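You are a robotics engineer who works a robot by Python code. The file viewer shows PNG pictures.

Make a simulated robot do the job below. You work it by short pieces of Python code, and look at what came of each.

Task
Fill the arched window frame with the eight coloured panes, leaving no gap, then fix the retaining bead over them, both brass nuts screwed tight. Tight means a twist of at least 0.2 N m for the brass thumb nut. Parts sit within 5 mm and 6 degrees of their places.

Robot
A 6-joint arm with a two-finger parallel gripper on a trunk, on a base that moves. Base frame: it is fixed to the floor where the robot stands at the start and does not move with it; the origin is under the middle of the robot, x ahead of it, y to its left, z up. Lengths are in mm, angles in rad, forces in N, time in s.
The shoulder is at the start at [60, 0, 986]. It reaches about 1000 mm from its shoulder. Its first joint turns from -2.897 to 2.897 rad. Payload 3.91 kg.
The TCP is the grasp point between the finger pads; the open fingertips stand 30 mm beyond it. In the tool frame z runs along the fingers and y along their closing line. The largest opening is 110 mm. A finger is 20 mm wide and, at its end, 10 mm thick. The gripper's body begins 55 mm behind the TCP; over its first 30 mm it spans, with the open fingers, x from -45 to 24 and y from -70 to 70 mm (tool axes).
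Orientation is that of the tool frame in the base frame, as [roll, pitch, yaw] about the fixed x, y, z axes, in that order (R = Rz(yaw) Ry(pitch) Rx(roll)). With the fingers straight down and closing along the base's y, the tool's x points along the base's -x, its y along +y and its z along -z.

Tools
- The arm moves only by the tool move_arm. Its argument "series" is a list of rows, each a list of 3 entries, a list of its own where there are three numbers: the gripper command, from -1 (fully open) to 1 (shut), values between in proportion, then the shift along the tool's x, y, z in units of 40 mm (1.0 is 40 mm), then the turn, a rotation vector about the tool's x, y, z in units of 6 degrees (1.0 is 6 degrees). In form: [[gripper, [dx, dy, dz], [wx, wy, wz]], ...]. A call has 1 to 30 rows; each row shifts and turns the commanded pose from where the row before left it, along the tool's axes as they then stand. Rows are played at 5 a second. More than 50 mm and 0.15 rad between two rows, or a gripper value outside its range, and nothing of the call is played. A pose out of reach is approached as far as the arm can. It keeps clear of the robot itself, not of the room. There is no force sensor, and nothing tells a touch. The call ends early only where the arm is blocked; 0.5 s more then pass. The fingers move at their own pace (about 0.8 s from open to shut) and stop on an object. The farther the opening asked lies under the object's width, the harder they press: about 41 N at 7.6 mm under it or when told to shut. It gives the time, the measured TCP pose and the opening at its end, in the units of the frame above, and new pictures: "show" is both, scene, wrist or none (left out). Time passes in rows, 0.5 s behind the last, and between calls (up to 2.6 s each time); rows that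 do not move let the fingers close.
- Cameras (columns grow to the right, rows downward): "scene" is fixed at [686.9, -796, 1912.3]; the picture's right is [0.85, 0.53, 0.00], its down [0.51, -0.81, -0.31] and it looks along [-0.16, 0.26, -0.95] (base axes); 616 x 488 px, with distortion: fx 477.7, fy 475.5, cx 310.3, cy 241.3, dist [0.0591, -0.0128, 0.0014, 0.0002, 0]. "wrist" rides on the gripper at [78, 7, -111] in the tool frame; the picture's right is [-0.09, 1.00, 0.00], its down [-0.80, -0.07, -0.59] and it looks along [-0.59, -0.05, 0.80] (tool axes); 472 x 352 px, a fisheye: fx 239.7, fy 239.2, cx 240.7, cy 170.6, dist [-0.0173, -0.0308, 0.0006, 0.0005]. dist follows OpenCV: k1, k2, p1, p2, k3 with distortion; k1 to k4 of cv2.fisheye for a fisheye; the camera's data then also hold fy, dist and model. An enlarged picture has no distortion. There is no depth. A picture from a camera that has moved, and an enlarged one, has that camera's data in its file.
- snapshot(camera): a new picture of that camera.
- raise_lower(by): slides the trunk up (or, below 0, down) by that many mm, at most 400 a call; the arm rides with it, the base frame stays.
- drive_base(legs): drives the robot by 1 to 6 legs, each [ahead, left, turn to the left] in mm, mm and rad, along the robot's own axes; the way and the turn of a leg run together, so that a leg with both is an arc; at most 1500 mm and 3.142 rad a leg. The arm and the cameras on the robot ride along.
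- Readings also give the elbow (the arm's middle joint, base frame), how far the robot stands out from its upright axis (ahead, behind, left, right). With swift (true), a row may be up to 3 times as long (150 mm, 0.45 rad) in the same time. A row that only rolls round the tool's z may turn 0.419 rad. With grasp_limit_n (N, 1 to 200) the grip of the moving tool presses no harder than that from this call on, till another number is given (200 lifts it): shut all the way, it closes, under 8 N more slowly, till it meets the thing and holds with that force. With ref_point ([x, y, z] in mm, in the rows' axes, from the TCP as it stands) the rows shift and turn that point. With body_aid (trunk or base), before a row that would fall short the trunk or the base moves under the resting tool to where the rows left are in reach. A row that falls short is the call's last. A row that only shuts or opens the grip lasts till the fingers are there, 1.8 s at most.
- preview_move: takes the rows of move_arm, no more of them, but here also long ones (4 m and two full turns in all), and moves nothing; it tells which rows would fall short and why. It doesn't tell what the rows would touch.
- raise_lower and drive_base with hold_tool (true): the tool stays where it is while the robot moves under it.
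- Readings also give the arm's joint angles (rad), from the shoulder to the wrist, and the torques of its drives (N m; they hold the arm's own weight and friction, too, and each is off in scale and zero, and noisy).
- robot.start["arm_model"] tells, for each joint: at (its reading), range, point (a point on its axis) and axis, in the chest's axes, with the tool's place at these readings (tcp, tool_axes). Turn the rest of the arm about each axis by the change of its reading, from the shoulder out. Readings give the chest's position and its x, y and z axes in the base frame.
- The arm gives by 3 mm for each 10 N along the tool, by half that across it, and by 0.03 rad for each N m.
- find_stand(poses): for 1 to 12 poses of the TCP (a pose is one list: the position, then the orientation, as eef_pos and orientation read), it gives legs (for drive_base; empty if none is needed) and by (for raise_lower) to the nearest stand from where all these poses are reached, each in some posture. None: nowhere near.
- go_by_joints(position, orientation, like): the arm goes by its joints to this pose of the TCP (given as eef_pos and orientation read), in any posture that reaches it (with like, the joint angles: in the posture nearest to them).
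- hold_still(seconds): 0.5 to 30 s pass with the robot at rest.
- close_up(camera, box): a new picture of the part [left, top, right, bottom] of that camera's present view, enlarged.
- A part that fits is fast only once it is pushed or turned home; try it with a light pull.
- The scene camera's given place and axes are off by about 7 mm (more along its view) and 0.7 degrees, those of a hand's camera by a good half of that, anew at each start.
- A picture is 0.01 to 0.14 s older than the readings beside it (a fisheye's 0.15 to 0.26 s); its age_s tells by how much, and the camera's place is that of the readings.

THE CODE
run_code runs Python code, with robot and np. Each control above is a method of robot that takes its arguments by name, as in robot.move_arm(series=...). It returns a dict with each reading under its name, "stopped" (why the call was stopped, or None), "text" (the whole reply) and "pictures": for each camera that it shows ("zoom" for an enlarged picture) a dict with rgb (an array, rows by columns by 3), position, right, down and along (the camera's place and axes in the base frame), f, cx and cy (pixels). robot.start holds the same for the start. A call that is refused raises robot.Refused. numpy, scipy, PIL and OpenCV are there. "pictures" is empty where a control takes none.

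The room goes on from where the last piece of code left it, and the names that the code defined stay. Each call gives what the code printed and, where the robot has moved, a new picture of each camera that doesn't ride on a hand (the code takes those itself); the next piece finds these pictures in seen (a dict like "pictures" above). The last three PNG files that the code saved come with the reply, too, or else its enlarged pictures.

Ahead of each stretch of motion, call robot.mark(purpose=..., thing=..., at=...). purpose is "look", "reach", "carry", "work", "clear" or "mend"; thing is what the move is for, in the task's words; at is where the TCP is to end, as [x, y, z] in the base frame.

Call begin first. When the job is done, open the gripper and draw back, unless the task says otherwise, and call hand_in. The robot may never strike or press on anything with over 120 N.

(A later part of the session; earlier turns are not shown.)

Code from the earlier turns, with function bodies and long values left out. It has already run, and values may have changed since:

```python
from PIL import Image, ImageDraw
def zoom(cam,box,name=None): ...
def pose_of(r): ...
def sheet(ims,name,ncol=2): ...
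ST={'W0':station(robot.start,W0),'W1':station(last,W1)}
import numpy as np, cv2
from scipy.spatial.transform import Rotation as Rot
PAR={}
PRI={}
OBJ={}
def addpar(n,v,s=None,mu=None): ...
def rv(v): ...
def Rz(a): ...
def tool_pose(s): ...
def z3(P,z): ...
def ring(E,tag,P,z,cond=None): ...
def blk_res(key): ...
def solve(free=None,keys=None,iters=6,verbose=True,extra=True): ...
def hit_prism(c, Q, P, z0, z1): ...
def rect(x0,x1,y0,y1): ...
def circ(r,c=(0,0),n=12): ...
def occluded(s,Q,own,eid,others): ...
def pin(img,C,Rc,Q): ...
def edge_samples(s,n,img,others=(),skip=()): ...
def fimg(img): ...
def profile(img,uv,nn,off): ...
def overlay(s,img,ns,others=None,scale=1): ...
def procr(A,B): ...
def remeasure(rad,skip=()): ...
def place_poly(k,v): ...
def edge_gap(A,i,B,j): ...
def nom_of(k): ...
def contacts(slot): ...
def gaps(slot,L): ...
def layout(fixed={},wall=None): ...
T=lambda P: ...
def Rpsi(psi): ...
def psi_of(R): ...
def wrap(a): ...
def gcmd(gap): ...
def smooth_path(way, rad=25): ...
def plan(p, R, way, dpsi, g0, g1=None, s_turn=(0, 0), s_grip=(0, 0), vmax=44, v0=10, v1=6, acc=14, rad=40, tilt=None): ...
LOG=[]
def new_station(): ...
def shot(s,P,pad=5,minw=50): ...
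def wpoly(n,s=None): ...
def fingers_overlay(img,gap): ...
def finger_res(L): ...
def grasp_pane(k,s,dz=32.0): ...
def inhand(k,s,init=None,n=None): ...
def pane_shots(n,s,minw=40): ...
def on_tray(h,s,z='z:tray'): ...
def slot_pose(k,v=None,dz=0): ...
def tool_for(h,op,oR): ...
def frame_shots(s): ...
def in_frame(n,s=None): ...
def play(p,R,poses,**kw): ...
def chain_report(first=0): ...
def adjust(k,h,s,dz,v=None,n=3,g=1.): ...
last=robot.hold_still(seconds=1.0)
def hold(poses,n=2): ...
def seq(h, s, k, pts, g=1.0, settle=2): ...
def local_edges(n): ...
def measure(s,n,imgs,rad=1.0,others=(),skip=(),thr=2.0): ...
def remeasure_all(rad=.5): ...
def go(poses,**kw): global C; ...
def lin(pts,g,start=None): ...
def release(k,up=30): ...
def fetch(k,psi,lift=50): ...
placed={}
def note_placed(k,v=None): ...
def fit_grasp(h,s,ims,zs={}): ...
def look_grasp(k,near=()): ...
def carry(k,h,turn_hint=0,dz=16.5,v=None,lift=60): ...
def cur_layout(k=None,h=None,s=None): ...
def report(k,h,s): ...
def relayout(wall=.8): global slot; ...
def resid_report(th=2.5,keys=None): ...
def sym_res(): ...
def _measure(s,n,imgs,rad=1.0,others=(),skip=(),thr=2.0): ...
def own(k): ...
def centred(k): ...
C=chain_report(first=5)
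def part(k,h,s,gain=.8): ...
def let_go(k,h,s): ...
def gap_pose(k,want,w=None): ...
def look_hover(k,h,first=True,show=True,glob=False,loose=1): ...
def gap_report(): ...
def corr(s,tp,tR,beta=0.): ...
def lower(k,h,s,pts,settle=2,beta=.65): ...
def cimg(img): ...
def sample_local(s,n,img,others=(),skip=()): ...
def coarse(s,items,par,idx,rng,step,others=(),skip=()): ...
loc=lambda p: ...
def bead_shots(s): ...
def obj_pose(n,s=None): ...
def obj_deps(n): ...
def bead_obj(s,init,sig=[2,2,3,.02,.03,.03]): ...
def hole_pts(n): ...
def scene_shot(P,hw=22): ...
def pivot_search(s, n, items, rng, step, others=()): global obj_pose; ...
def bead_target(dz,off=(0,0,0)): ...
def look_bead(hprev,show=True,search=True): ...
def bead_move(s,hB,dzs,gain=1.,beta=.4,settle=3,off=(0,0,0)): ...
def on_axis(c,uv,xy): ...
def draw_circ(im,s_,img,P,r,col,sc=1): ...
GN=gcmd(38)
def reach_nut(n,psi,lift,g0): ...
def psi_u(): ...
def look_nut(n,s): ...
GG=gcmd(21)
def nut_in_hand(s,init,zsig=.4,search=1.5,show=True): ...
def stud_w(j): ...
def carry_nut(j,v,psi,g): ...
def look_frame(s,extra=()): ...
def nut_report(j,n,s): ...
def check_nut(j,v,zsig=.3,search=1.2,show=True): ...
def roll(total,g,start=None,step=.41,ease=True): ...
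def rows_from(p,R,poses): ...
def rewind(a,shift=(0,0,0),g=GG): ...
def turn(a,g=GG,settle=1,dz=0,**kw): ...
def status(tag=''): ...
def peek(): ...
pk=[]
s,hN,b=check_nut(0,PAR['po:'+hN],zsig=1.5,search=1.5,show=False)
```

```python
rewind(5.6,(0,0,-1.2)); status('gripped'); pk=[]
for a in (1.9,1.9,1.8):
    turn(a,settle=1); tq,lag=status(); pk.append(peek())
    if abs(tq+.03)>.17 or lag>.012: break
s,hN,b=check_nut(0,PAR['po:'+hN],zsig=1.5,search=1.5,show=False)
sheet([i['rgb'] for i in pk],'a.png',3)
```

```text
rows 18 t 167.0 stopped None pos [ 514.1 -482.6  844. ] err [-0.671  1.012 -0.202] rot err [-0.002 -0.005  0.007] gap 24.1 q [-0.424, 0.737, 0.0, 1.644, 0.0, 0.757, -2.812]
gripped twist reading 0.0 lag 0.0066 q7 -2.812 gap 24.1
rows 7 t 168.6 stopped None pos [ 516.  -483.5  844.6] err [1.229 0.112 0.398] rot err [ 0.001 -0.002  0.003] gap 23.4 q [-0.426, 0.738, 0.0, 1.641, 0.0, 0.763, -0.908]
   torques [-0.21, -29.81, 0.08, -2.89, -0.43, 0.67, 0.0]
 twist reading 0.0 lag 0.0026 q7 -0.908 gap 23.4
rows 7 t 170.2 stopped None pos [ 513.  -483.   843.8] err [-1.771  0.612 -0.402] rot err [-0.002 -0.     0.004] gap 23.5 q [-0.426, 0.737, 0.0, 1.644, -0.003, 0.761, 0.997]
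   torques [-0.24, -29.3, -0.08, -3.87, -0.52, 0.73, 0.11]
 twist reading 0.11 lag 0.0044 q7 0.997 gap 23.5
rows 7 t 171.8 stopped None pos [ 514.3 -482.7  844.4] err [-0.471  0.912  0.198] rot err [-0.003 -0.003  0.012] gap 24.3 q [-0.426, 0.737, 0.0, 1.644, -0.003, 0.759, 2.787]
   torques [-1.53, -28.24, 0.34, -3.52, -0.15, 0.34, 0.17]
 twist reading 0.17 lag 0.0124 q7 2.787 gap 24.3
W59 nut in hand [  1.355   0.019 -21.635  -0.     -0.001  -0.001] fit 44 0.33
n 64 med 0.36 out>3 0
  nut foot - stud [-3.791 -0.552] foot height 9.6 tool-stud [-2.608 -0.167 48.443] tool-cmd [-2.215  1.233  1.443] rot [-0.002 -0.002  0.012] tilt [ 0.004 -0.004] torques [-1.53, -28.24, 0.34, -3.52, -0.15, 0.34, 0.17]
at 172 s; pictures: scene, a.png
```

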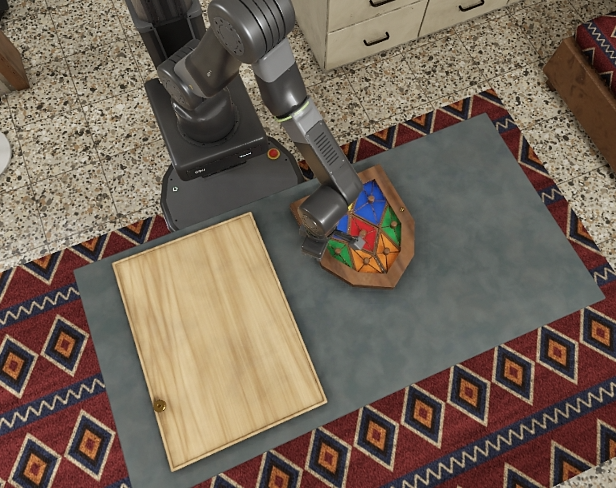

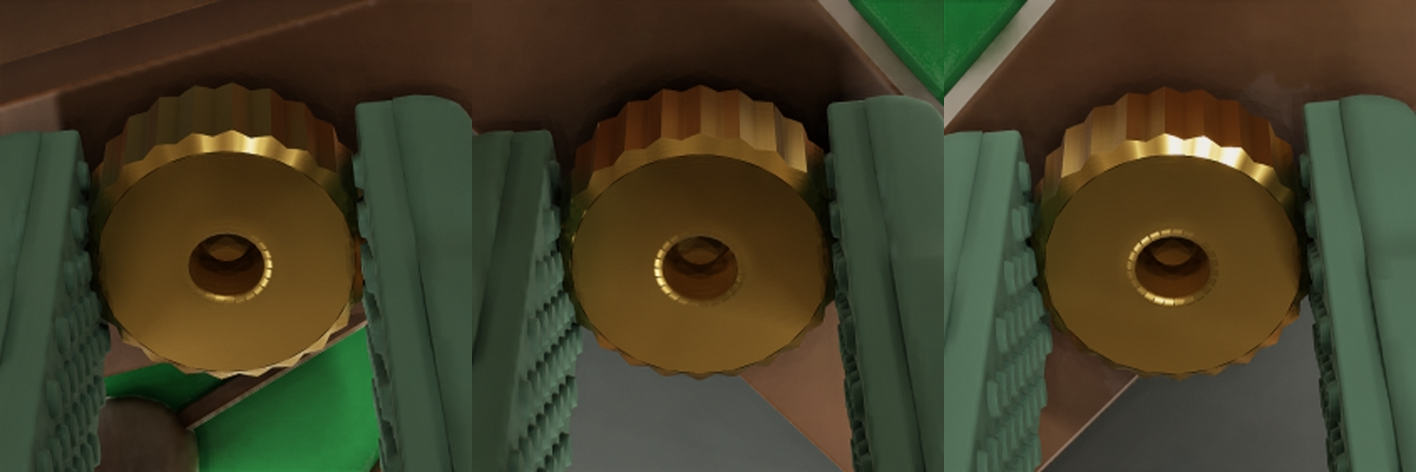

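```python
bp,bR=obj_pose('BF')
SS=[scene_shot(bp+bR@v,36) for v in ([-113,170,0],[0,255,0],[113,190,0],[-113,0,0])]
fi=ST[s]['imgs'][1:]
sheet([overlay('S',i,['BF'])[:472,72:544] for i in SS]+[overlay(s,fi[1],['BF']+list(placed.values())),overlay(s,fi[2],['BF']+list(placed.values()))],'a.png',3)
```

```text
at 172 s; pictures: a.png
```

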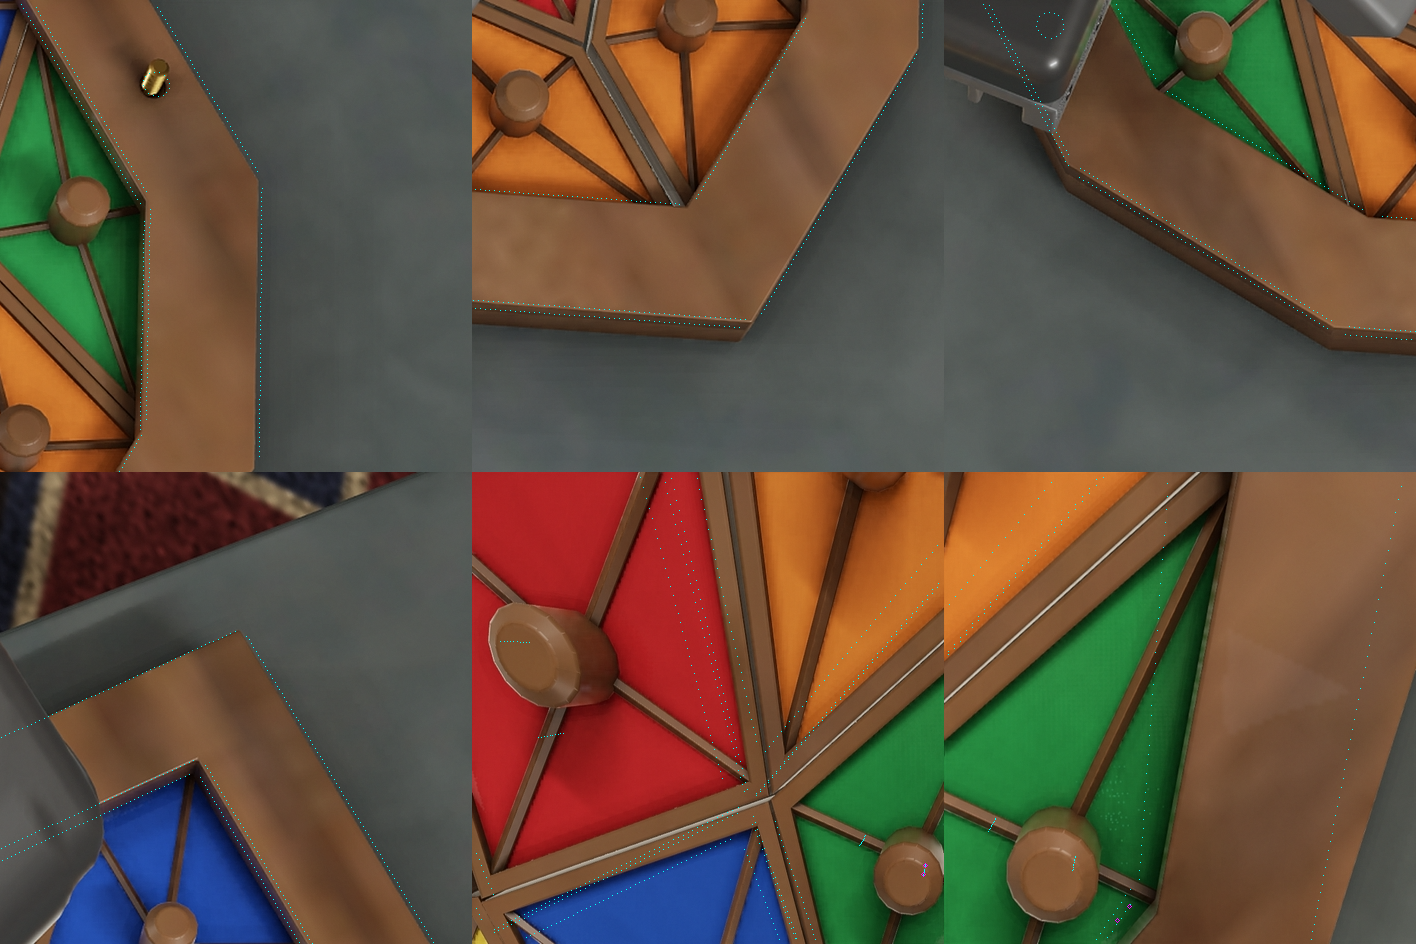

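```python
def twist(n=3):
    global last
    T=[]
    for i in range(n):
        last=robot.hold_still(seconds=.5); T.append(last['joint torques'][6])
    status(str(T)); return np.mean(T)
twist(3); print(last['joint torques'])
base7=np.array([r['joint torques'][6] for c,r in LOG[:-2]]); print('unloaded twist reading',base7.mean().round(3),base7.std().round(3),len(base7))
pk=[peek()]
def shift_assembly(d):
    # move frame, panes and bead together by (dx,dy,dyaw) about the frame's middle
    c=obj_pose('F')[0][:2]+obj_pose('F')[1][:2,:2]@[0,120]; R=Rz(d[2])[:2,:2]
    for n in ['F','BF']+list(placed.values()):
        v=PAR['po:'+n]; v[:2]=c+R@(v[:2]-c)+d[:2]; v[2 if len(v)==3 else 3]+=d[2]
def track_assembly(rng=2.5):
    bp,bR=obj_pose('BF'); SS=[scene_shot(bp+bR@v,36) for v in ([-113,170,0],[0,255,0],[113,190,0],[-113,0,0],[113,0,0])]
    old=PAR['po:BF'].copy(); pri=PRI['po:BF']; PRI['po:BF']=(old.copy(),np.array([5,5,.02,.05,.0002,.0002]))
    coarse('S',[('BF',i) for i in SS],'po:BF',[0,1,3],[rng,rng,rng*.004],[.5,.5,.002],skip=('h',))
    for rad in (.9,.6): measure('S','BF',SS,rad,skip=('h',)); solve(free=['po:BF'],keys=[('S','BF')],extra=False,verbose=rad==.6)
    new=PAR['po:BF'].copy(); PAR['po:BF'][:]=old
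    c=obj_pose('F')[0][:2]+obj_pose('F')[1][:2,:2]@[0,120]; a=new[3]-old[3]; d=new[:2]-(c+Rz(a)[:2,:2]@(old[:2]-c))
    shift_assembly(np.r_[d,a]); print('assembly moved',d,a); return SS
F0=PAR['po:F'].copy()
SS=track_assembly()
s,hN,b=check_nut(0,np.array([.3,0,-21]),zsig=1.5,search=2)
```

```text
[0.07, 0.04, -0.03] twist reading -0.03 lag 0.0084 q7 2.793 gap 24.6
[-0.8, -27.79, 0.21, -3.28, -0.14, 0.37, -0.03]
unloaded twist reading -0.032 0.057 66
n 56 med 0.48 out>3 2
assembly moved [-0.774 -1.13 ] -0.0017337617770376568
W60 nut in hand [  0.303   0.088 -20.929   0.      0.     -0.001] fit 45 0.37
n 317 med 0.36 out>3 2
  nut foot - stud [-0.031 -0.343] foot height 10.05 tool-stud [ 0.135  0.019 48.182] tool-cmd [-0.415  0.402  1.182] rot [-0.004 -0.002  0.008] tilt [ 0.004 -0.006] torques [-0.8, -27.79, 0.21, -3.28, -0.14, 0.37, -0.03]
at 173 s; pictures: scene, a.png
```

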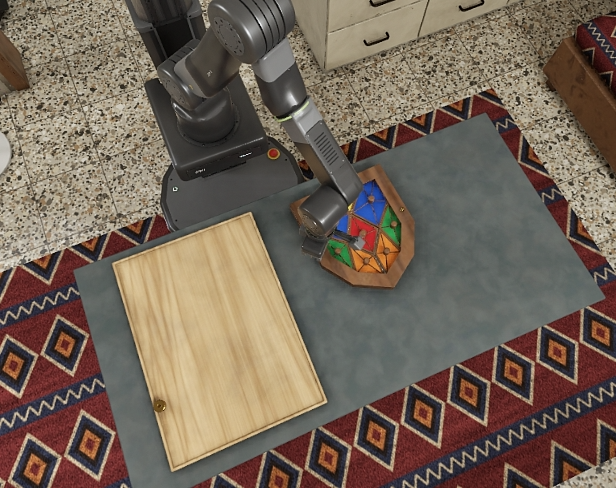

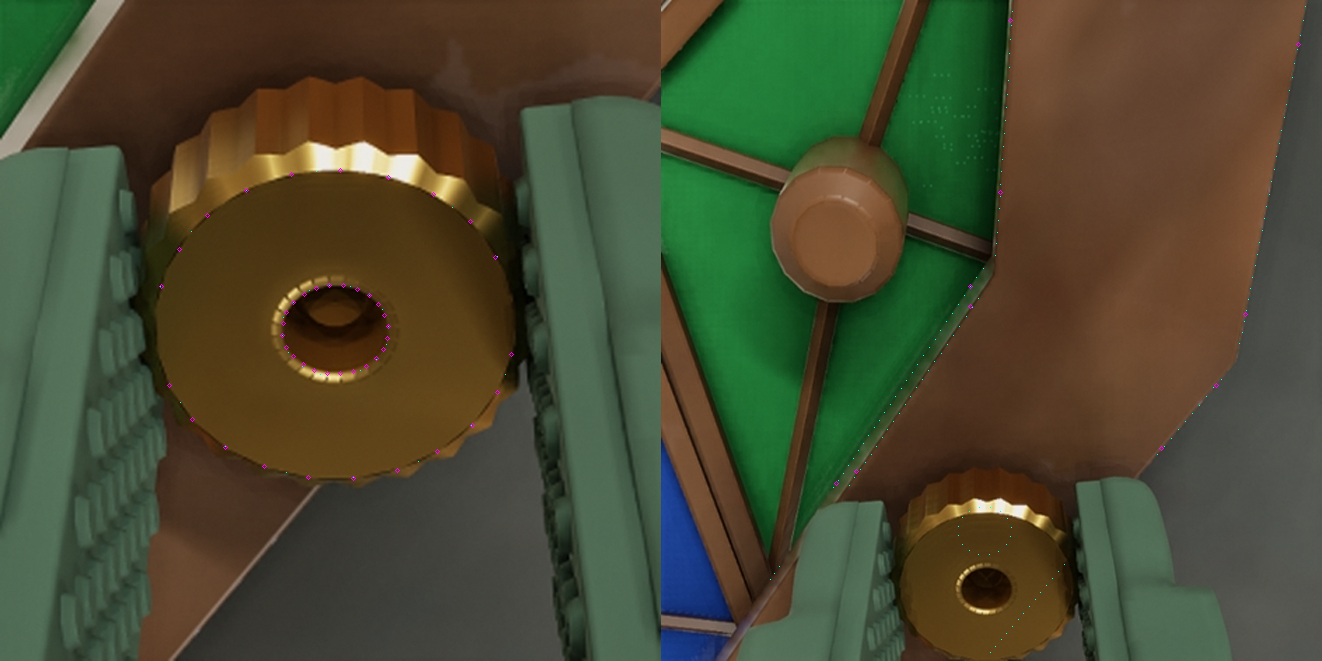

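```python
def knurl(z):
    # phase of the ridges on the nut's near rim, in degrees (period 15)
    return z
rewind(1.6,(.1,-.2,.3),g=1.); status('gripped'); pk=[]
for i in range(4):
    turn(.3,g=1.,settle=1); tq,lag=status(); pk.append(peek())
    if tq>.33: break
sheet([i['rgb'] for i in pk],'a.png',4)
```

```text
rows 8 t 176.0 stopped None pos [ 515.6 -482.8  845.8] err [0.729 1.012 1.298] rot err [0.    0.    0.005] gap 23.9 q [-0.424, 0.735, 0.0, 1.642, 0.0, 0.763, 1.189]
gripped twist reading -0.01 lag 0.0054 q7 1.189 gap 23.9
rows 2 t 176.6 stopped None pos [ 515.6 -482.8  845.8] err [0.729 1.012 1.298] rot err [ 0.001 -0.001  0.011] gap 23.9 q [-0.424, 0.737, 0.0, 1.641, -0.002, 0.764, 1.487]
   torques [-0.49, -28.58, -0.1, -3.73, -0.38, -0.45, 0.18]
 twist reading 0.18 lag 0.0114 q7 1.487 gap 23.9
rows 2 t 177.2 stopped None pos [ 515.6 -482.7  845.8] err [0.729 1.112 1.298] rot err [0.    0.    0.014] gap 23.9 q [-0.424, 0.735, 0.0, 1.642, -0.003, 0.764, 1.782]
   torques [0.25, -30.76, 0.06, -3.91, -0.58, -0.08, 0.31]
 twist reading 0.31 lag 0.0144 q7 1.782 gap 23.9
rows 2 t 177.8 stopped None pos [ 515.6 -482.7  845.7] err [0.729 1.112 1.198] rot err [-0.003  0.003  0.014] gap 23.9 q [-0.426, 0.737, 0.0, 1.641, -0.005, 0.766, 2.084]
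   torques [0.03, -29.09, -0.26, -4.97, -0.39, -0.4, 0.3]
 twist reading 0.3 lag 0.0144 q7 2.084 gap 23.9
rows 2 t 178.3 stopped None pos [ 515.7 -482.7  845.7] err [0.829 1.112 1.198] rot err [-0.003  0.003  0.019] gap 23.9 q [-0.424, 0.738, 0.0, 1.639, -0.003, 0.768, 2.379]
   torques [1.3, -28.11, 0.31, -4.65, -0.69, -0.54, 0.36]
 twist reading 0.36 lag 0.0194 q7 2.379 gap 23.9
at 178 s; pictures: scene, a.png
```

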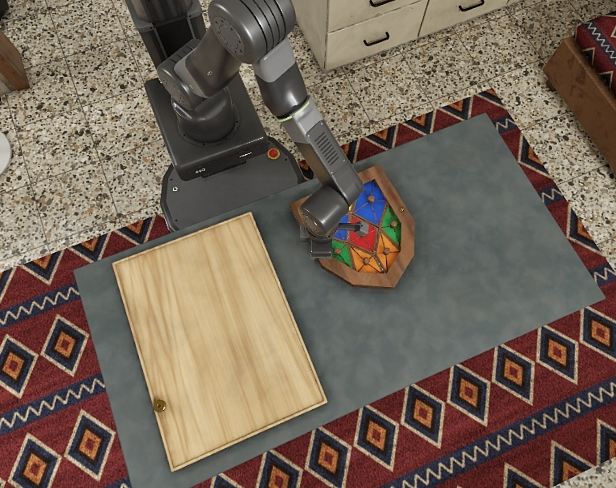

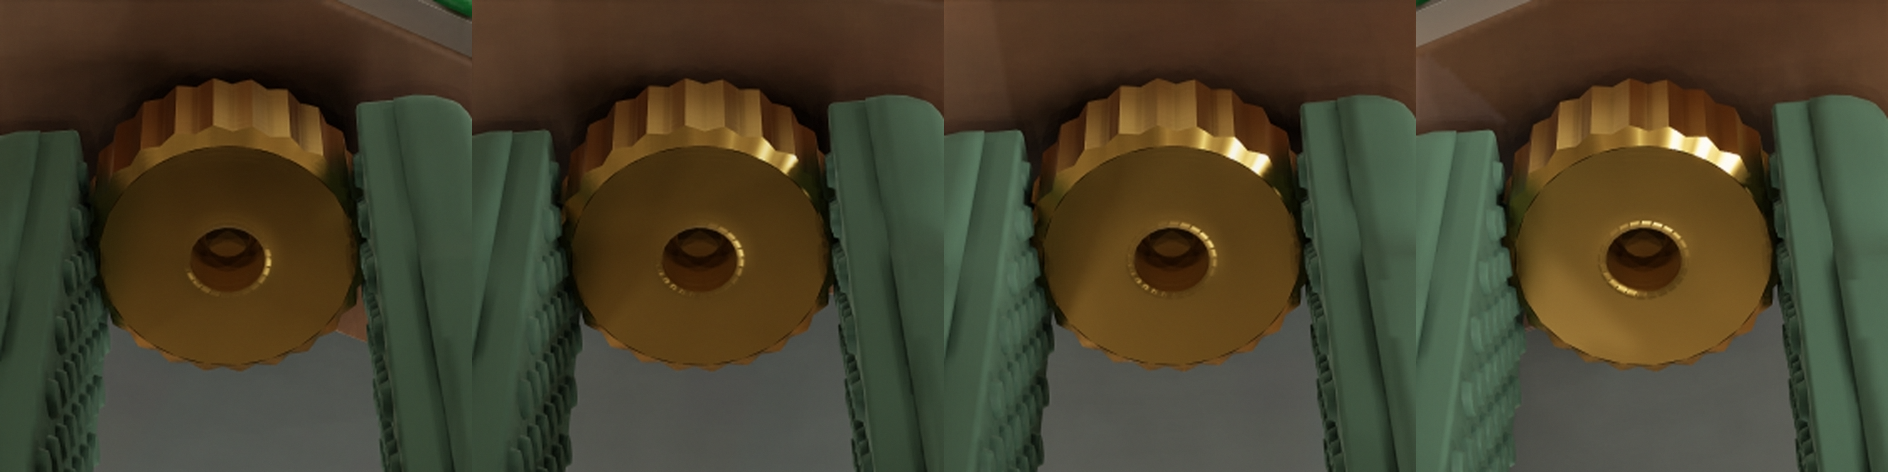

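```python
robot.mark(purpose='clear',thing='brass nut',at=(C[0]+[0,0,30]).tolist())
go([(gcmd(36),*C)])
def reach_nut(n,psi,lift,g0,dz=0):
    tgt=PAR['po:'+n][:3]+[0,0,30-8.2+dz]; zt=max(C[0][2]+lift,tgt[2]+40)
    poses=plan(C[0],C[1],[np.r_[C[0][:2],zt],np.r_[tgt[:2],zt],tgt],np.radians(psi)-psi_u(),g0,GN,s_turn=(16,22),s_grip=(35,40),v0=8,v1=3,acc=9,rad=24)
    poses=hold(poses,min(2,30-len(poses)))
    pv=robot.preview_move(series=rows_from(*C,poses))['text']; assert pv.startswith('every'),pv
    robot.mark(purpose='reach',thing='brass nut',at=tgt.tolist()); go(poses)
reach_nut('n2',22,32,gcmd(36),dz=.8)
s=new_station(); zn=look_nut('n2',s)
OBJ['n2a']=dict(kind='nut'); addpar('po:n2a',PAR['po:n2'].copy(),[2,2,.1,.001,.002,.002])
print(coarse(s,[('n2a',zn)],'po:n2a',[0,1],[3,3],[.2,.2]))
for rad in (.5,.4): measure(s,'n2a',[zn],rad); solve(free=['po:n2a'],extra=False)
p,R=tool_pose(s); print('nut in tool',(PAR['po:n2a'][:3]-p)@R,p-C[0],R[:,2])
SS=track_assembly()
sheet([overlay(s,zn,['n2a'],scale=1.6),cv2.resize(ST[s]['base']['rgb'],None,fx=2,fy=2)],'a.png')
Image.fromarray(scene_shot(stud_w(0)+[0,0,20],30)['rgb']).save('b.png')
```

```text
rows 1 t 179.0 stopped None pos [ 514.1 -484.4  845.5] err [-0.771 -0.588  0.998] rot err [-0.002  0.001 -0.003] gap 35.8 q [-0.424, 0.738, 0.0, 1.641, -0.005, 0.766, 2.4]
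rows 27 t 185.3 stopped None pos [ 410.9 -977.9  824.9] err [ 2.156 -1.103 -0.148] rot err [-0.001 -0.     0.002] gap 36.8 q [0.38, 1.248, 0.0, 0.595, -0.003, 1.3, -1.377]
[ 2.  -0.2]
n 48 med 0.27 out>3 0
n 48 med 0.28 out>3 0
nut in tool [-0.14   0.809 23.262] [ 2.141 -0.964  0.632] [ 0.001 -0.001 -1.   ]
n 72 med 0.52 out>3 2
assembly moved [ 0.031 -0.1  ] -0.0006160912819073161
at 185 s; pictures: scene, a.png, b.png
```

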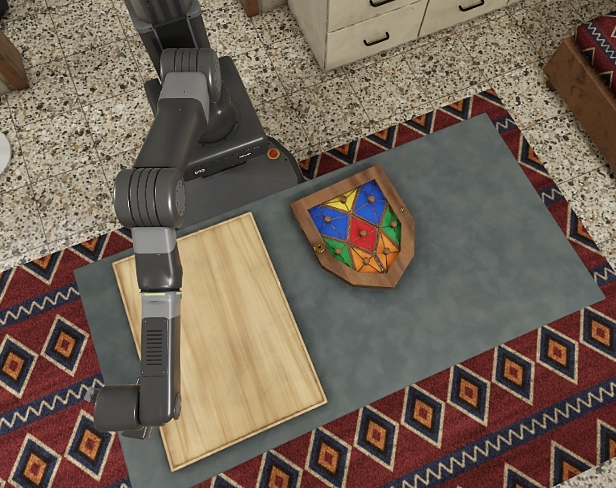

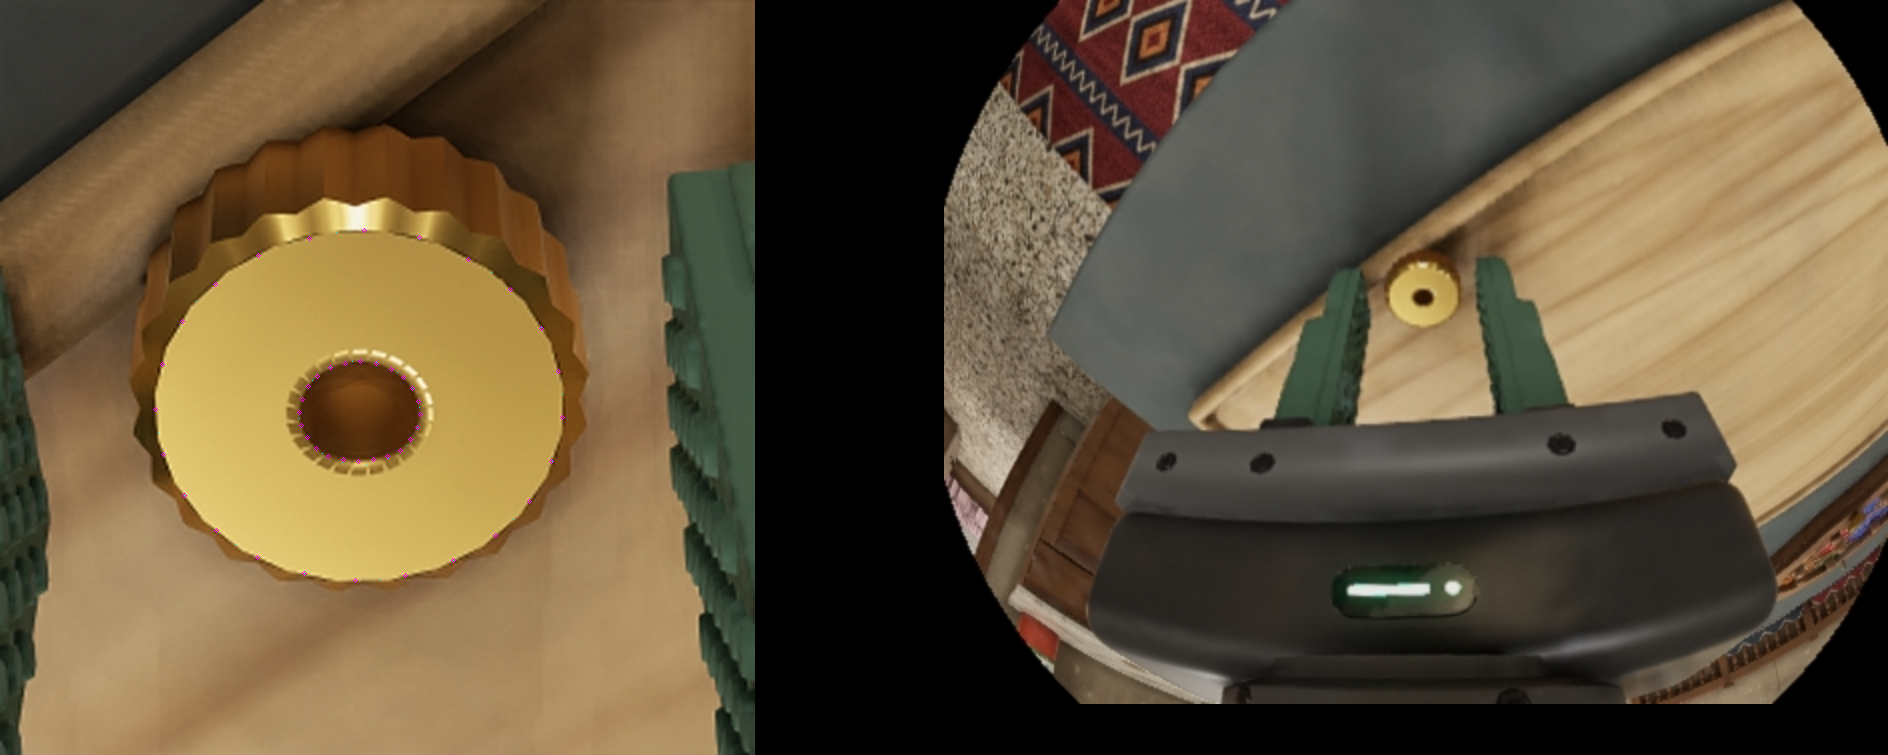

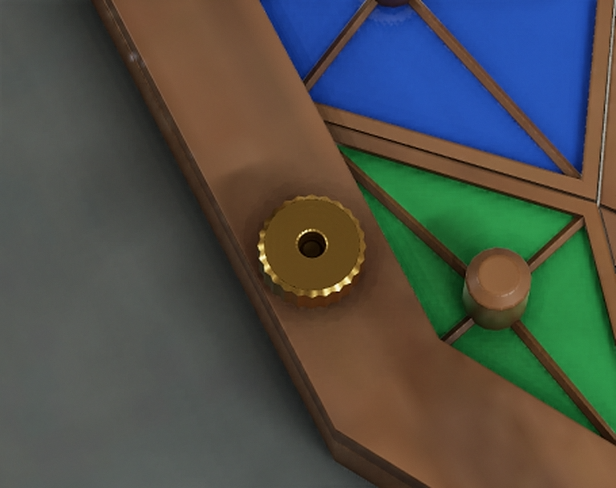

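```python
q=C[0]+C[1]@[0,.6,1.1]
go([(gcmd(34),q,C[1]),(gcmd(34),q,C[1]),(GG,q,C[1]),(GG,q,C[1])])
s=new_station(); hN,z0=nut_in_hand(s,[0,0,-22.1],zsig=.3)
vN=PAR['po:'+hN][:3].copy()
carry_nut(1,vN,167,GG)
s,hN,b=check_nut(1,vN,zsig=.15); print(last['text'])
```

```text
rows 4 t 186.3 stopped None pos [ 410.5 -977.4  824. ] err [ 1.981 -1.159  0.052] rot err [ 0.002 -0.003  0.001] gap 24.3 q [0.382, 1.246, 0.0, 0.6, 0.0, 1.295, -1.379]
W62 nut in hand [ -0.718   0.025 -22.302   0.     -0.      0.001] fit 44 0.2
rows 24 t 191.7 stopped None pos [ 632.6 -281.9  864. ] err [-0.856  1.176  0.396] rot err [ 0.     0.002 -0.002] gap 24.3 q [-0.813, 0.855, 0.0, 1.309, 0.005, 0.981, -2.712]
W63 nut in hand [ -0.727   0.015 -22.301   0.      0.001  -0.002] fit 45 0.44
n 241 med 0.51 out>3 1
  nut foot - stud [-0.124  0.877] foot height 27.28 tool-stud [-0.655  1.052 66.779] tool-cmd [0.24  1.367 0.377] rot [ 0.     0.004 -0.003] tilt [-0.004  0.   ] torques [-0.11, -35.16, -0.17, -5.04, -0.66, -0.1, -0.1]
t: 191.7
eef_pos: [632.6, -281.9, 864.0]
orientation: [-3.142, 0.002, -0.229]
finger_gap: 24.3
joint angles: [-0.813, 0.855, 0.0, 1.309, 0.005, 0.981, -2.712]
joint torques: [-0.11, -35.16, -0.17, -5.04, -0.66, -0.1, -0.1]
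elbow: [357.7, -275.4, 1305.7]
joints allow a turn about the tool's z of: [5.585, -0.175]
trunk travel left (down, up): [-401.0, 139.0]
robot x, y, heading: [23.1, -298.6, -0.613]
stands out: [590.0, 281.0, 467.0, 280.0]
chest position: [20.4, -297.9, 989.8]
chest axes: [[0.8186, -0.5744, 0.0037], [0.5744, 0.8186, -0.0005], [-0.0027, 0.0025, 1.0]]
at 192 s; pictures: scene, a.png
```

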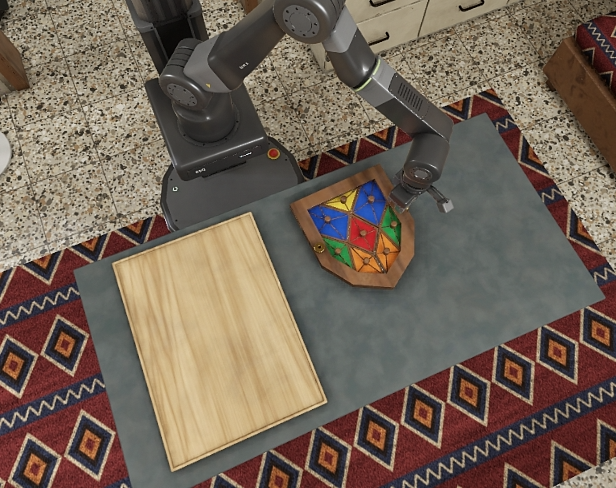

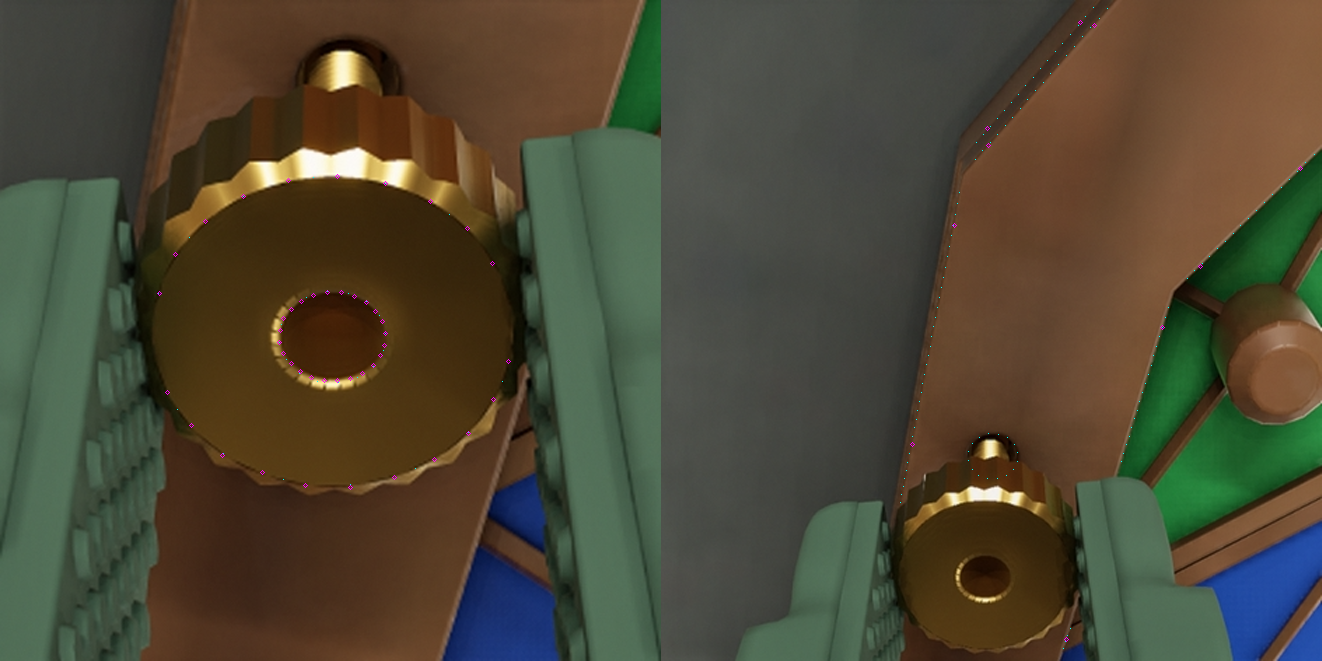

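```python
q=C[0]+[-.15,-.65,0]; Q=rv([0,-.002,0])@C[1]
robot.mark(purpose='carry',thing='brass nut',at=(stud_w(1)+[0,0,52.5]).tolist())
go(hold(lin([(q-[0,0,1.5],Q,1),(q-[0,0,8],Q,3)],GG),1))
s,hN,b=check_nut(1,vN,zsig=.15,show=False)
if b[2]<21.5 and np.hypot(*b[:2])<1.5:
    go(hold(lin([(q-[0,0,14],Q,2),(q-[0,0,17],Q,2)],GG),2))
    s,hN,b=check_nut(1,vN,zsig=.15)
```

```text
rows 5 t 192.9 stopped None pos [ 632.9 -282.5  855.6] err [-0.406  1.226 -0.004] rot err [ 0.     0.004 -0.002] gap 24.3 q [-0.813, 0.867, 0.0, 1.314, 0.005, 0.963, -2.712]
W64 nut in hand [ -0.726   0.01  -22.305  -0.      0.     -0.002] fit 45 0.45
n 247 med 0.53 out>3 0
  nut foot - stud [-0.839 -0.293] foot height 20.15 tool-stud [-1.382 -0.136 59.653] tool-cmd [-0.338  0.828  1.25 ] rot [ 0.001  0.005 -0.003] tilt [-0.003  0.001] torques [-0.36, -34.83, 0.5, -4.72, -0.73, 0.14, -0.06]
rows 6 t 194.2 stopped None pos [ 632.2 -282.5  850.7] err [-1.106  1.226  4.096] rot err [-0.     0.002 -0.   ] gap 24.3 q [-0.813, 0.878, 0.0, 1.314, 0.005, 0.953, -2.714]
W65 nut in hand [ -0.878   0.018 -22.327  -0.      0.001   0.001] fit 45 0.41
n 239 med 0.51 out>3 1
  nut foot - stud [-0.271  0.104] foot height 13.54 tool-stud [-1.051  0.326 53.072] tool-cmd [-0.007  1.291  3.67 ] rot [ 0.     0.004 -0.003] tilt [-0.002  0.   ] torques [0.07, -29.14, 0.08, -3.71, -0.54, -0.02, -0.04]
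at 194 s; pictures: scene, a.png
```

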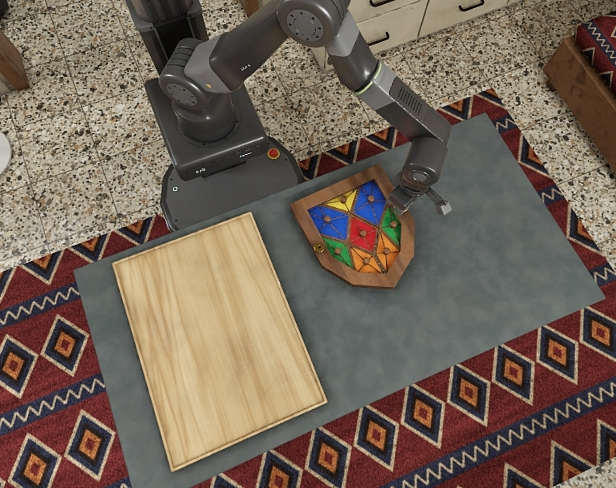

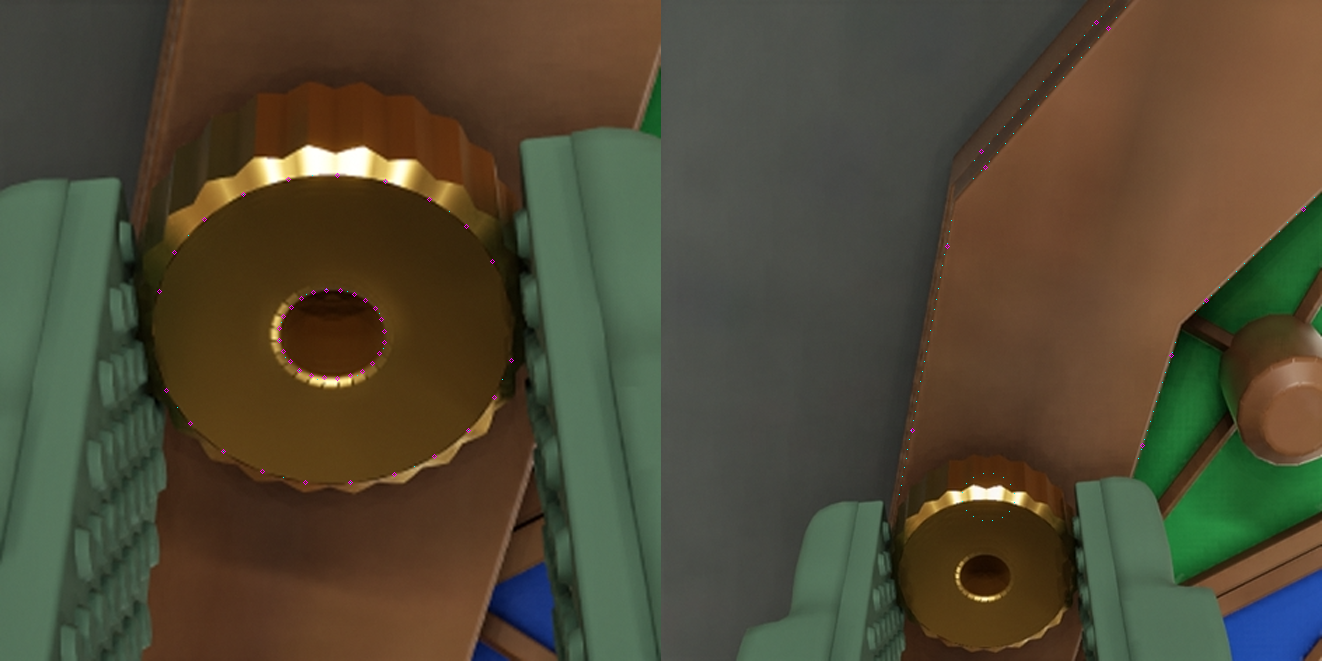

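```python
robot.mark(purpose='work',thing='brass nut',at=(stud_w(1)+[0,0,49]).tolist())
first=(GG,C[0]+[.7,-.3,0],C[1]@Rz(.12))
go(hold([first]+roll(5.42,GG,first[1:]),2)); status()
s,hN,b=check_nut(1,PAR['po:'+hN],zsig=.3,search=2)
```

```text
rows 18 t 197.9 stopped None pos [ 633.1 -282.1  848.8] err [-0.906  1.926  2.196] rot err [-0.001  0.002  0.006] gap 23.4 q [-0.813, 0.883, 0.0, 1.311, 0.003, 0.949, 2.819]
 twist reading -0.08 lag 0.0057 q7 2.819 gap 23.4
W66 nut in hand [  0.625  -0.019 -22.043   0.     -0.     -0.003] fit 43 0.36
n 173 med 0.54 out>3 3
  nut foot - stud [-0.196 -0.522] foot height 12.01 tool-stud [ 0.536 -0.247 51.255] tool-cmd [0.88  1.018 1.852] rot [0.001 0.005 0.012] tilt [-0.003  0.001] torques [-0.39, -31.59, -0.15, -3.95, -0.48, -0.15, -0.08]
at 198 s; pictures: scene, a.png
```

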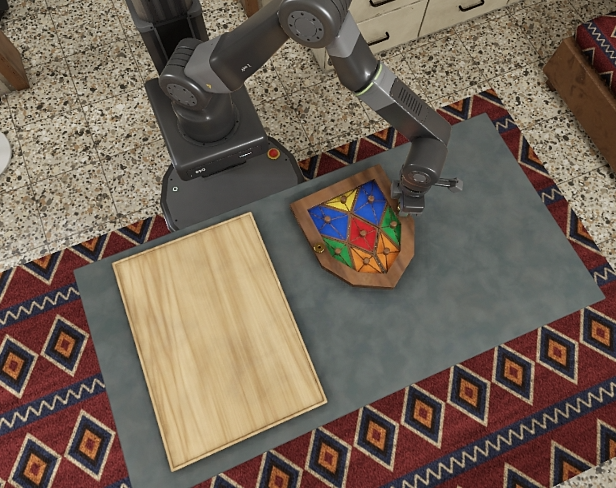

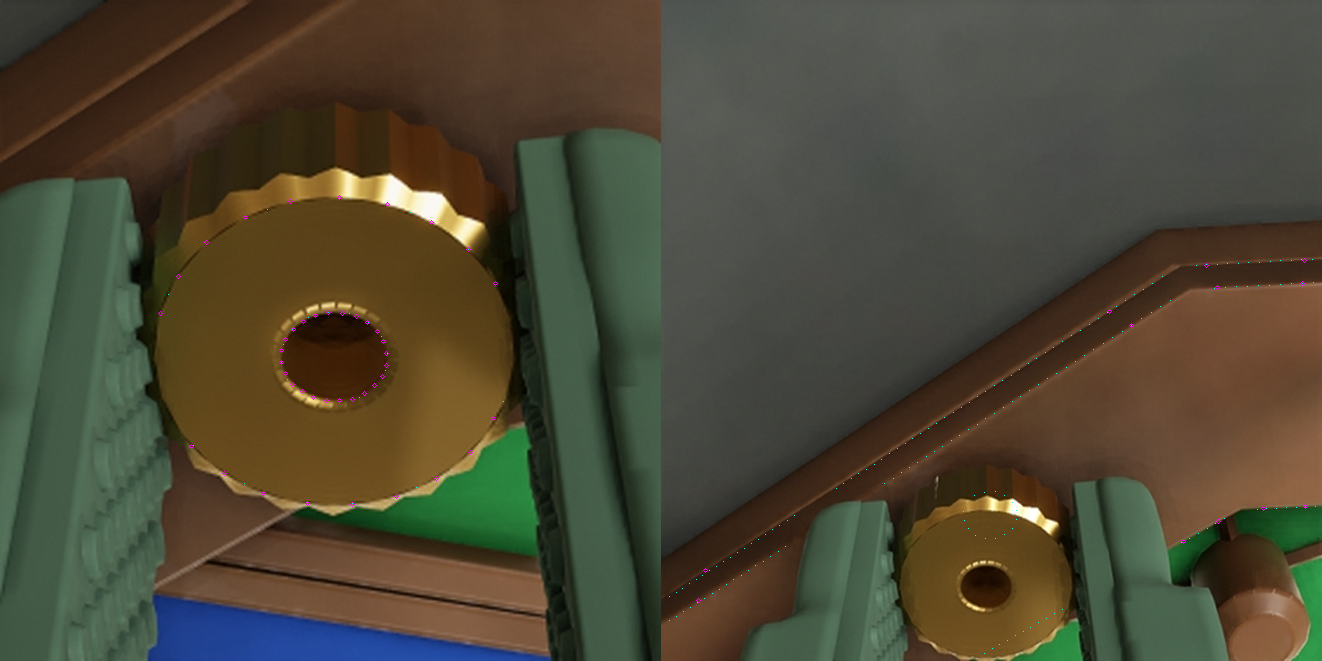

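```python
for i,dz in enumerate((-.1,-.8,-.9)):
    rewind(5.6 if i==0 else 5.6,(0,0,dz)); turn(5.6,settle=2 if i==2 else 0); tq,lag=status()
    if tq>.2: break
SS=track_assembly()
s,hN,b=check_nut(1,np.array([.3,0,-21.3]),zsig=.6,search=2)
```

```text
rows 18 t 203.3 stopped None pos [ 633.3 -282.3  846.1] err [-0.706  1.726 -0.404] rot err [-0.    -0.004  0.005] gap 23.8 q [-0.813, 0.881, 0.0, 1.321, 0.002, 0.935, -2.779]
rows 15 t 206.7 stopped None pos [ 633.  -282.6  844.1] err [-1.006  1.426 -2.404] rot err [-0.005  0.003 -0.002] gap 23.6 q [-0.815, 0.883, 0.0, 1.319, -0.002, 0.941, 2.829]
   torques [-2.26, -36.93, 0.15, -5.61, -0.41, -0.46, -0.06]
 twist reading -0.06 lag -0.0023 q7 2.829 gap 23.6
rows 18 t 211.2 stopped None pos [ 633.4 -282.9  845. ] err [-0.606  1.126 -0.704] rot err [-0.001 -0.003  0.007] gap 24.2 q [-0.813, 0.885, 0.0, 1.318, 0.002, 0.937, -2.78]
rows 15 t 214.6 stopped None pos [ 634.8 -281.8  844.6] err [ 0.794  2.226 -1.104] rot err [-0.001  0.002 -0.002] gap 23.7 q [-0.813, 0.885, 0.0, 1.318, 0.005, 0.941, 2.826]
   torques [-0.05, -37.65, -0.07, -4.84, -0.82, 0.5, -0.09]
 twist reading -0.09 lag -0.0023 q7 2.826 gap 23.7
rows 18 t 219.3 stopped None pos [ 634.5 -282.2  844.9] err [0.494 1.826 0.096] rot err [0.002 0.007 0.003] gap 24.1 q [-0.812, 0.887, 0.0, 1.311, 0.009, 0.948, -2.786]
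rows 17 t 222.8 stopped None pos [ 633.1 -282.5  844.3] err [-0.906  1.526 -0.504] rot err [0.003 0.005 0.003] gap 23.7 q [-0.813, 0.888, 0.0, 1.314, 0.005, 0.942, 2.82]
   torques [-0.59, -35.35, 0.07, -4.85, -0.67, 0.02, -0.02]
 twist reading -0.02 lag 0.0027 q7 2.82 gap 23.7
n 70 med 0.47 out>3 2
assembly moved [-0.68  -0.518] 0.0021638295997017387
W67 nut in hand [  0.995  -0.001 -20.371  -0.      0.001  -0.002] fit 43 0.44
n 171 med 0.6 out>3 7
  nut foot - stud [-0.195 -0.506] foot height 9.56 tool-stud [ 0.885 -0.015 47.129] tool-cmd [ 0.325  0.848 -0.473] rot [0.001 0.007 0.008] tilt [-0.005  0.001] torques [-0.59, -35.35, 0.07, -4.85, -0.67, 0.02, -0.02]
at 223 s; pictures: scene, a.png
```

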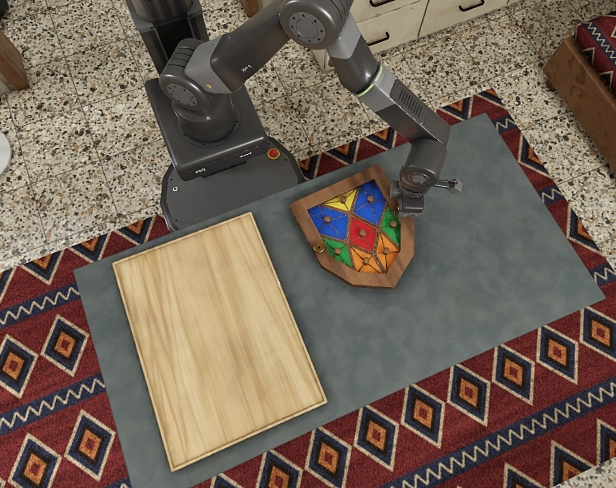

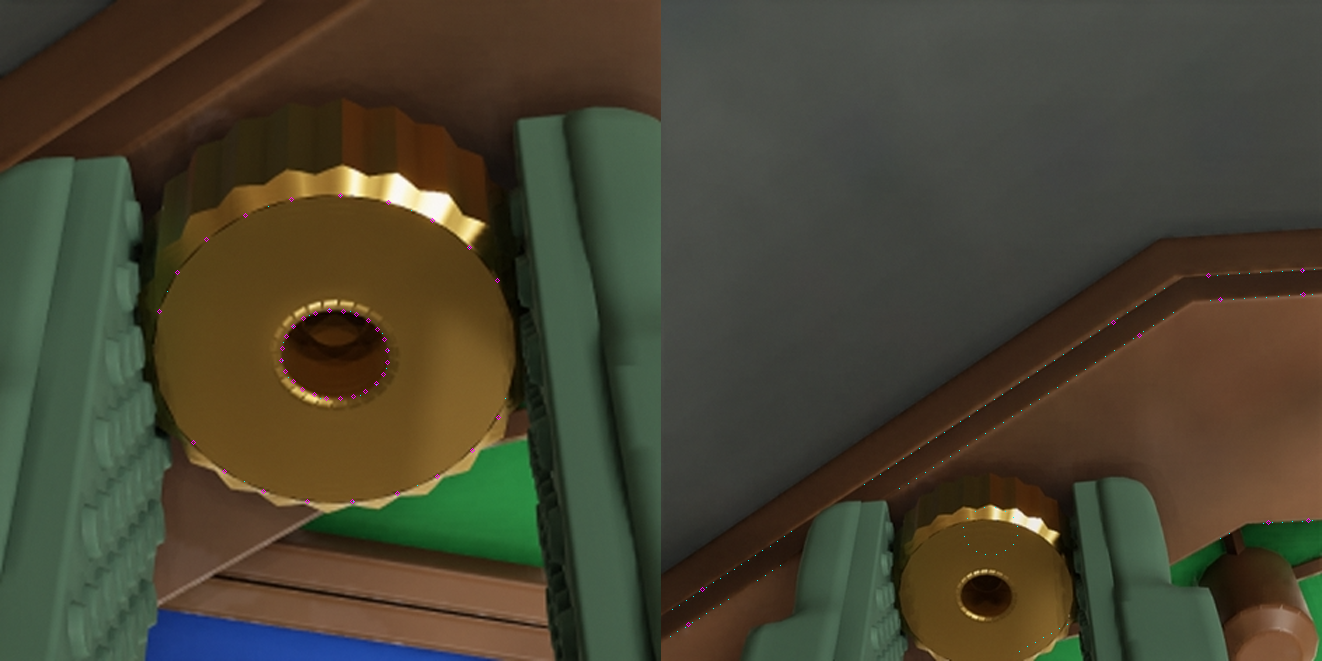

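```python
rewind(5.66,(-.4,.1,-.3),g=1.); status('gripped'); pk=[]
for a in (2.8,.8,.6,.5,.5,.45):
    turn(a,g=1.,settle=1); tq,lag=status(); pk.append(peek())
    if tq>.33 and lag>.014: break
sheet([i['rgb'] for i in pk],'a.png',3)
```

```text
rows 18 t 227.8 stopped None pos [ 633.6 -282.7  845. ] err [-0.006  1.226  0.496] rot err [0.007 0.001 0.006] gap 24.0 q [-0.812, 0.885, 0.0, 1.316, 0.009, 0.941, -2.848]
gripped twist reading -0.05 lag 0.0059 q7 -2.848 gap 24.0
rows 9 t 229.8 stopped None pos [ 633.1 -283.   843.6] err [-0.506  0.926 -0.904] rot err [-0.002  0.003  0.003] gap 23.0 q [-0.813, 0.885, 0.0, 1.319, 0.002, 0.939, -0.038]
   torques [-0.62, -35.0, 0.14, -5.1, -0.71, -0.01, 0.01]
 twist reading 0.01 lag 0.0029 q7 -0.038 gap 23.0
rows 3 t 230.7 stopped None pos [ 633.4 -282.8  843.9] err [-0.206  1.126 -0.604] rot err [-0.004  0.007  0.005] gap 22.9 q [-0.815, 0.887, 0.0, 1.316, 0.002, 0.942, 0.763]
   torques [-0.17, -35.94, 0.45, -4.71, -0.57, 0.03, 0.05]
 twist reading 0.05 lag 0.0047 q7 0.763 gap 22.9
rows 3 t 231.4 stopped None pos [ 633.8 -282.6  843.8] err [ 0.194  1.326 -0.704] rot err [-0.001  0.004  0.007] gap 22.9 q [-0.815, 0.887, 0.0, 1.316, 0.003, 0.944, 1.36]
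   torques [-0.04, -36.25, 0.61, -5.12, -0.58, -0.1, 0.09]
 twist reading 0.09 lag 0.0067 q7 1.36 gap 22.9
rows 3 t 232.2 stopped None pos [ 634.2 -283.1  843.3] err [ 0.594  0.826 -1.204] rot err [-0.002  0.003  0.014] gap 22.9 q [-0.815, 0.887, 0.0, 1.316, 0.003, 0.941, 1.854]
   torques [0.85, -35.71, 0.36, -4.0, -0.51, 0.55, 0.25]
 twist reading 0.25 lag 0.0137 q7 1.854 gap 22.9
rows 3 t 233.0 stopped None pos [ 634.4 -283.3  843.3] err [ 0.794  0.626 -1.204] rot err [0.    0.002 0.017] gap 22.9 q [-0.813, 0.887, 0.0, 1.316, 0.002, 0.941, 2.349]
   torques [-0.17, -35.51, -0.67, -4.03, -0.4, 0.42, 0.19]
 twist reading 0.19 lag 0.0167 q7 2.349 gap 22.9
rows 3 t 233.7 stopped None pos [ 634.4 -283.5  843.3] err [ 0.794  0.426 -1.204] rot err [-0.003 -0.004  0.022] gap 22.9 q [-0.815, 0.885, 0.0, 1.319, 0.0, 0.935, 2.798]
   torques [-1.48, -35.72, -0.03, -3.89, -0.22, 0.65, 0.19]
 twist reading 0.19 lag 0.0217 q7 2.798 gap 22.9
at 234 s; pictures: scene, a.png
```

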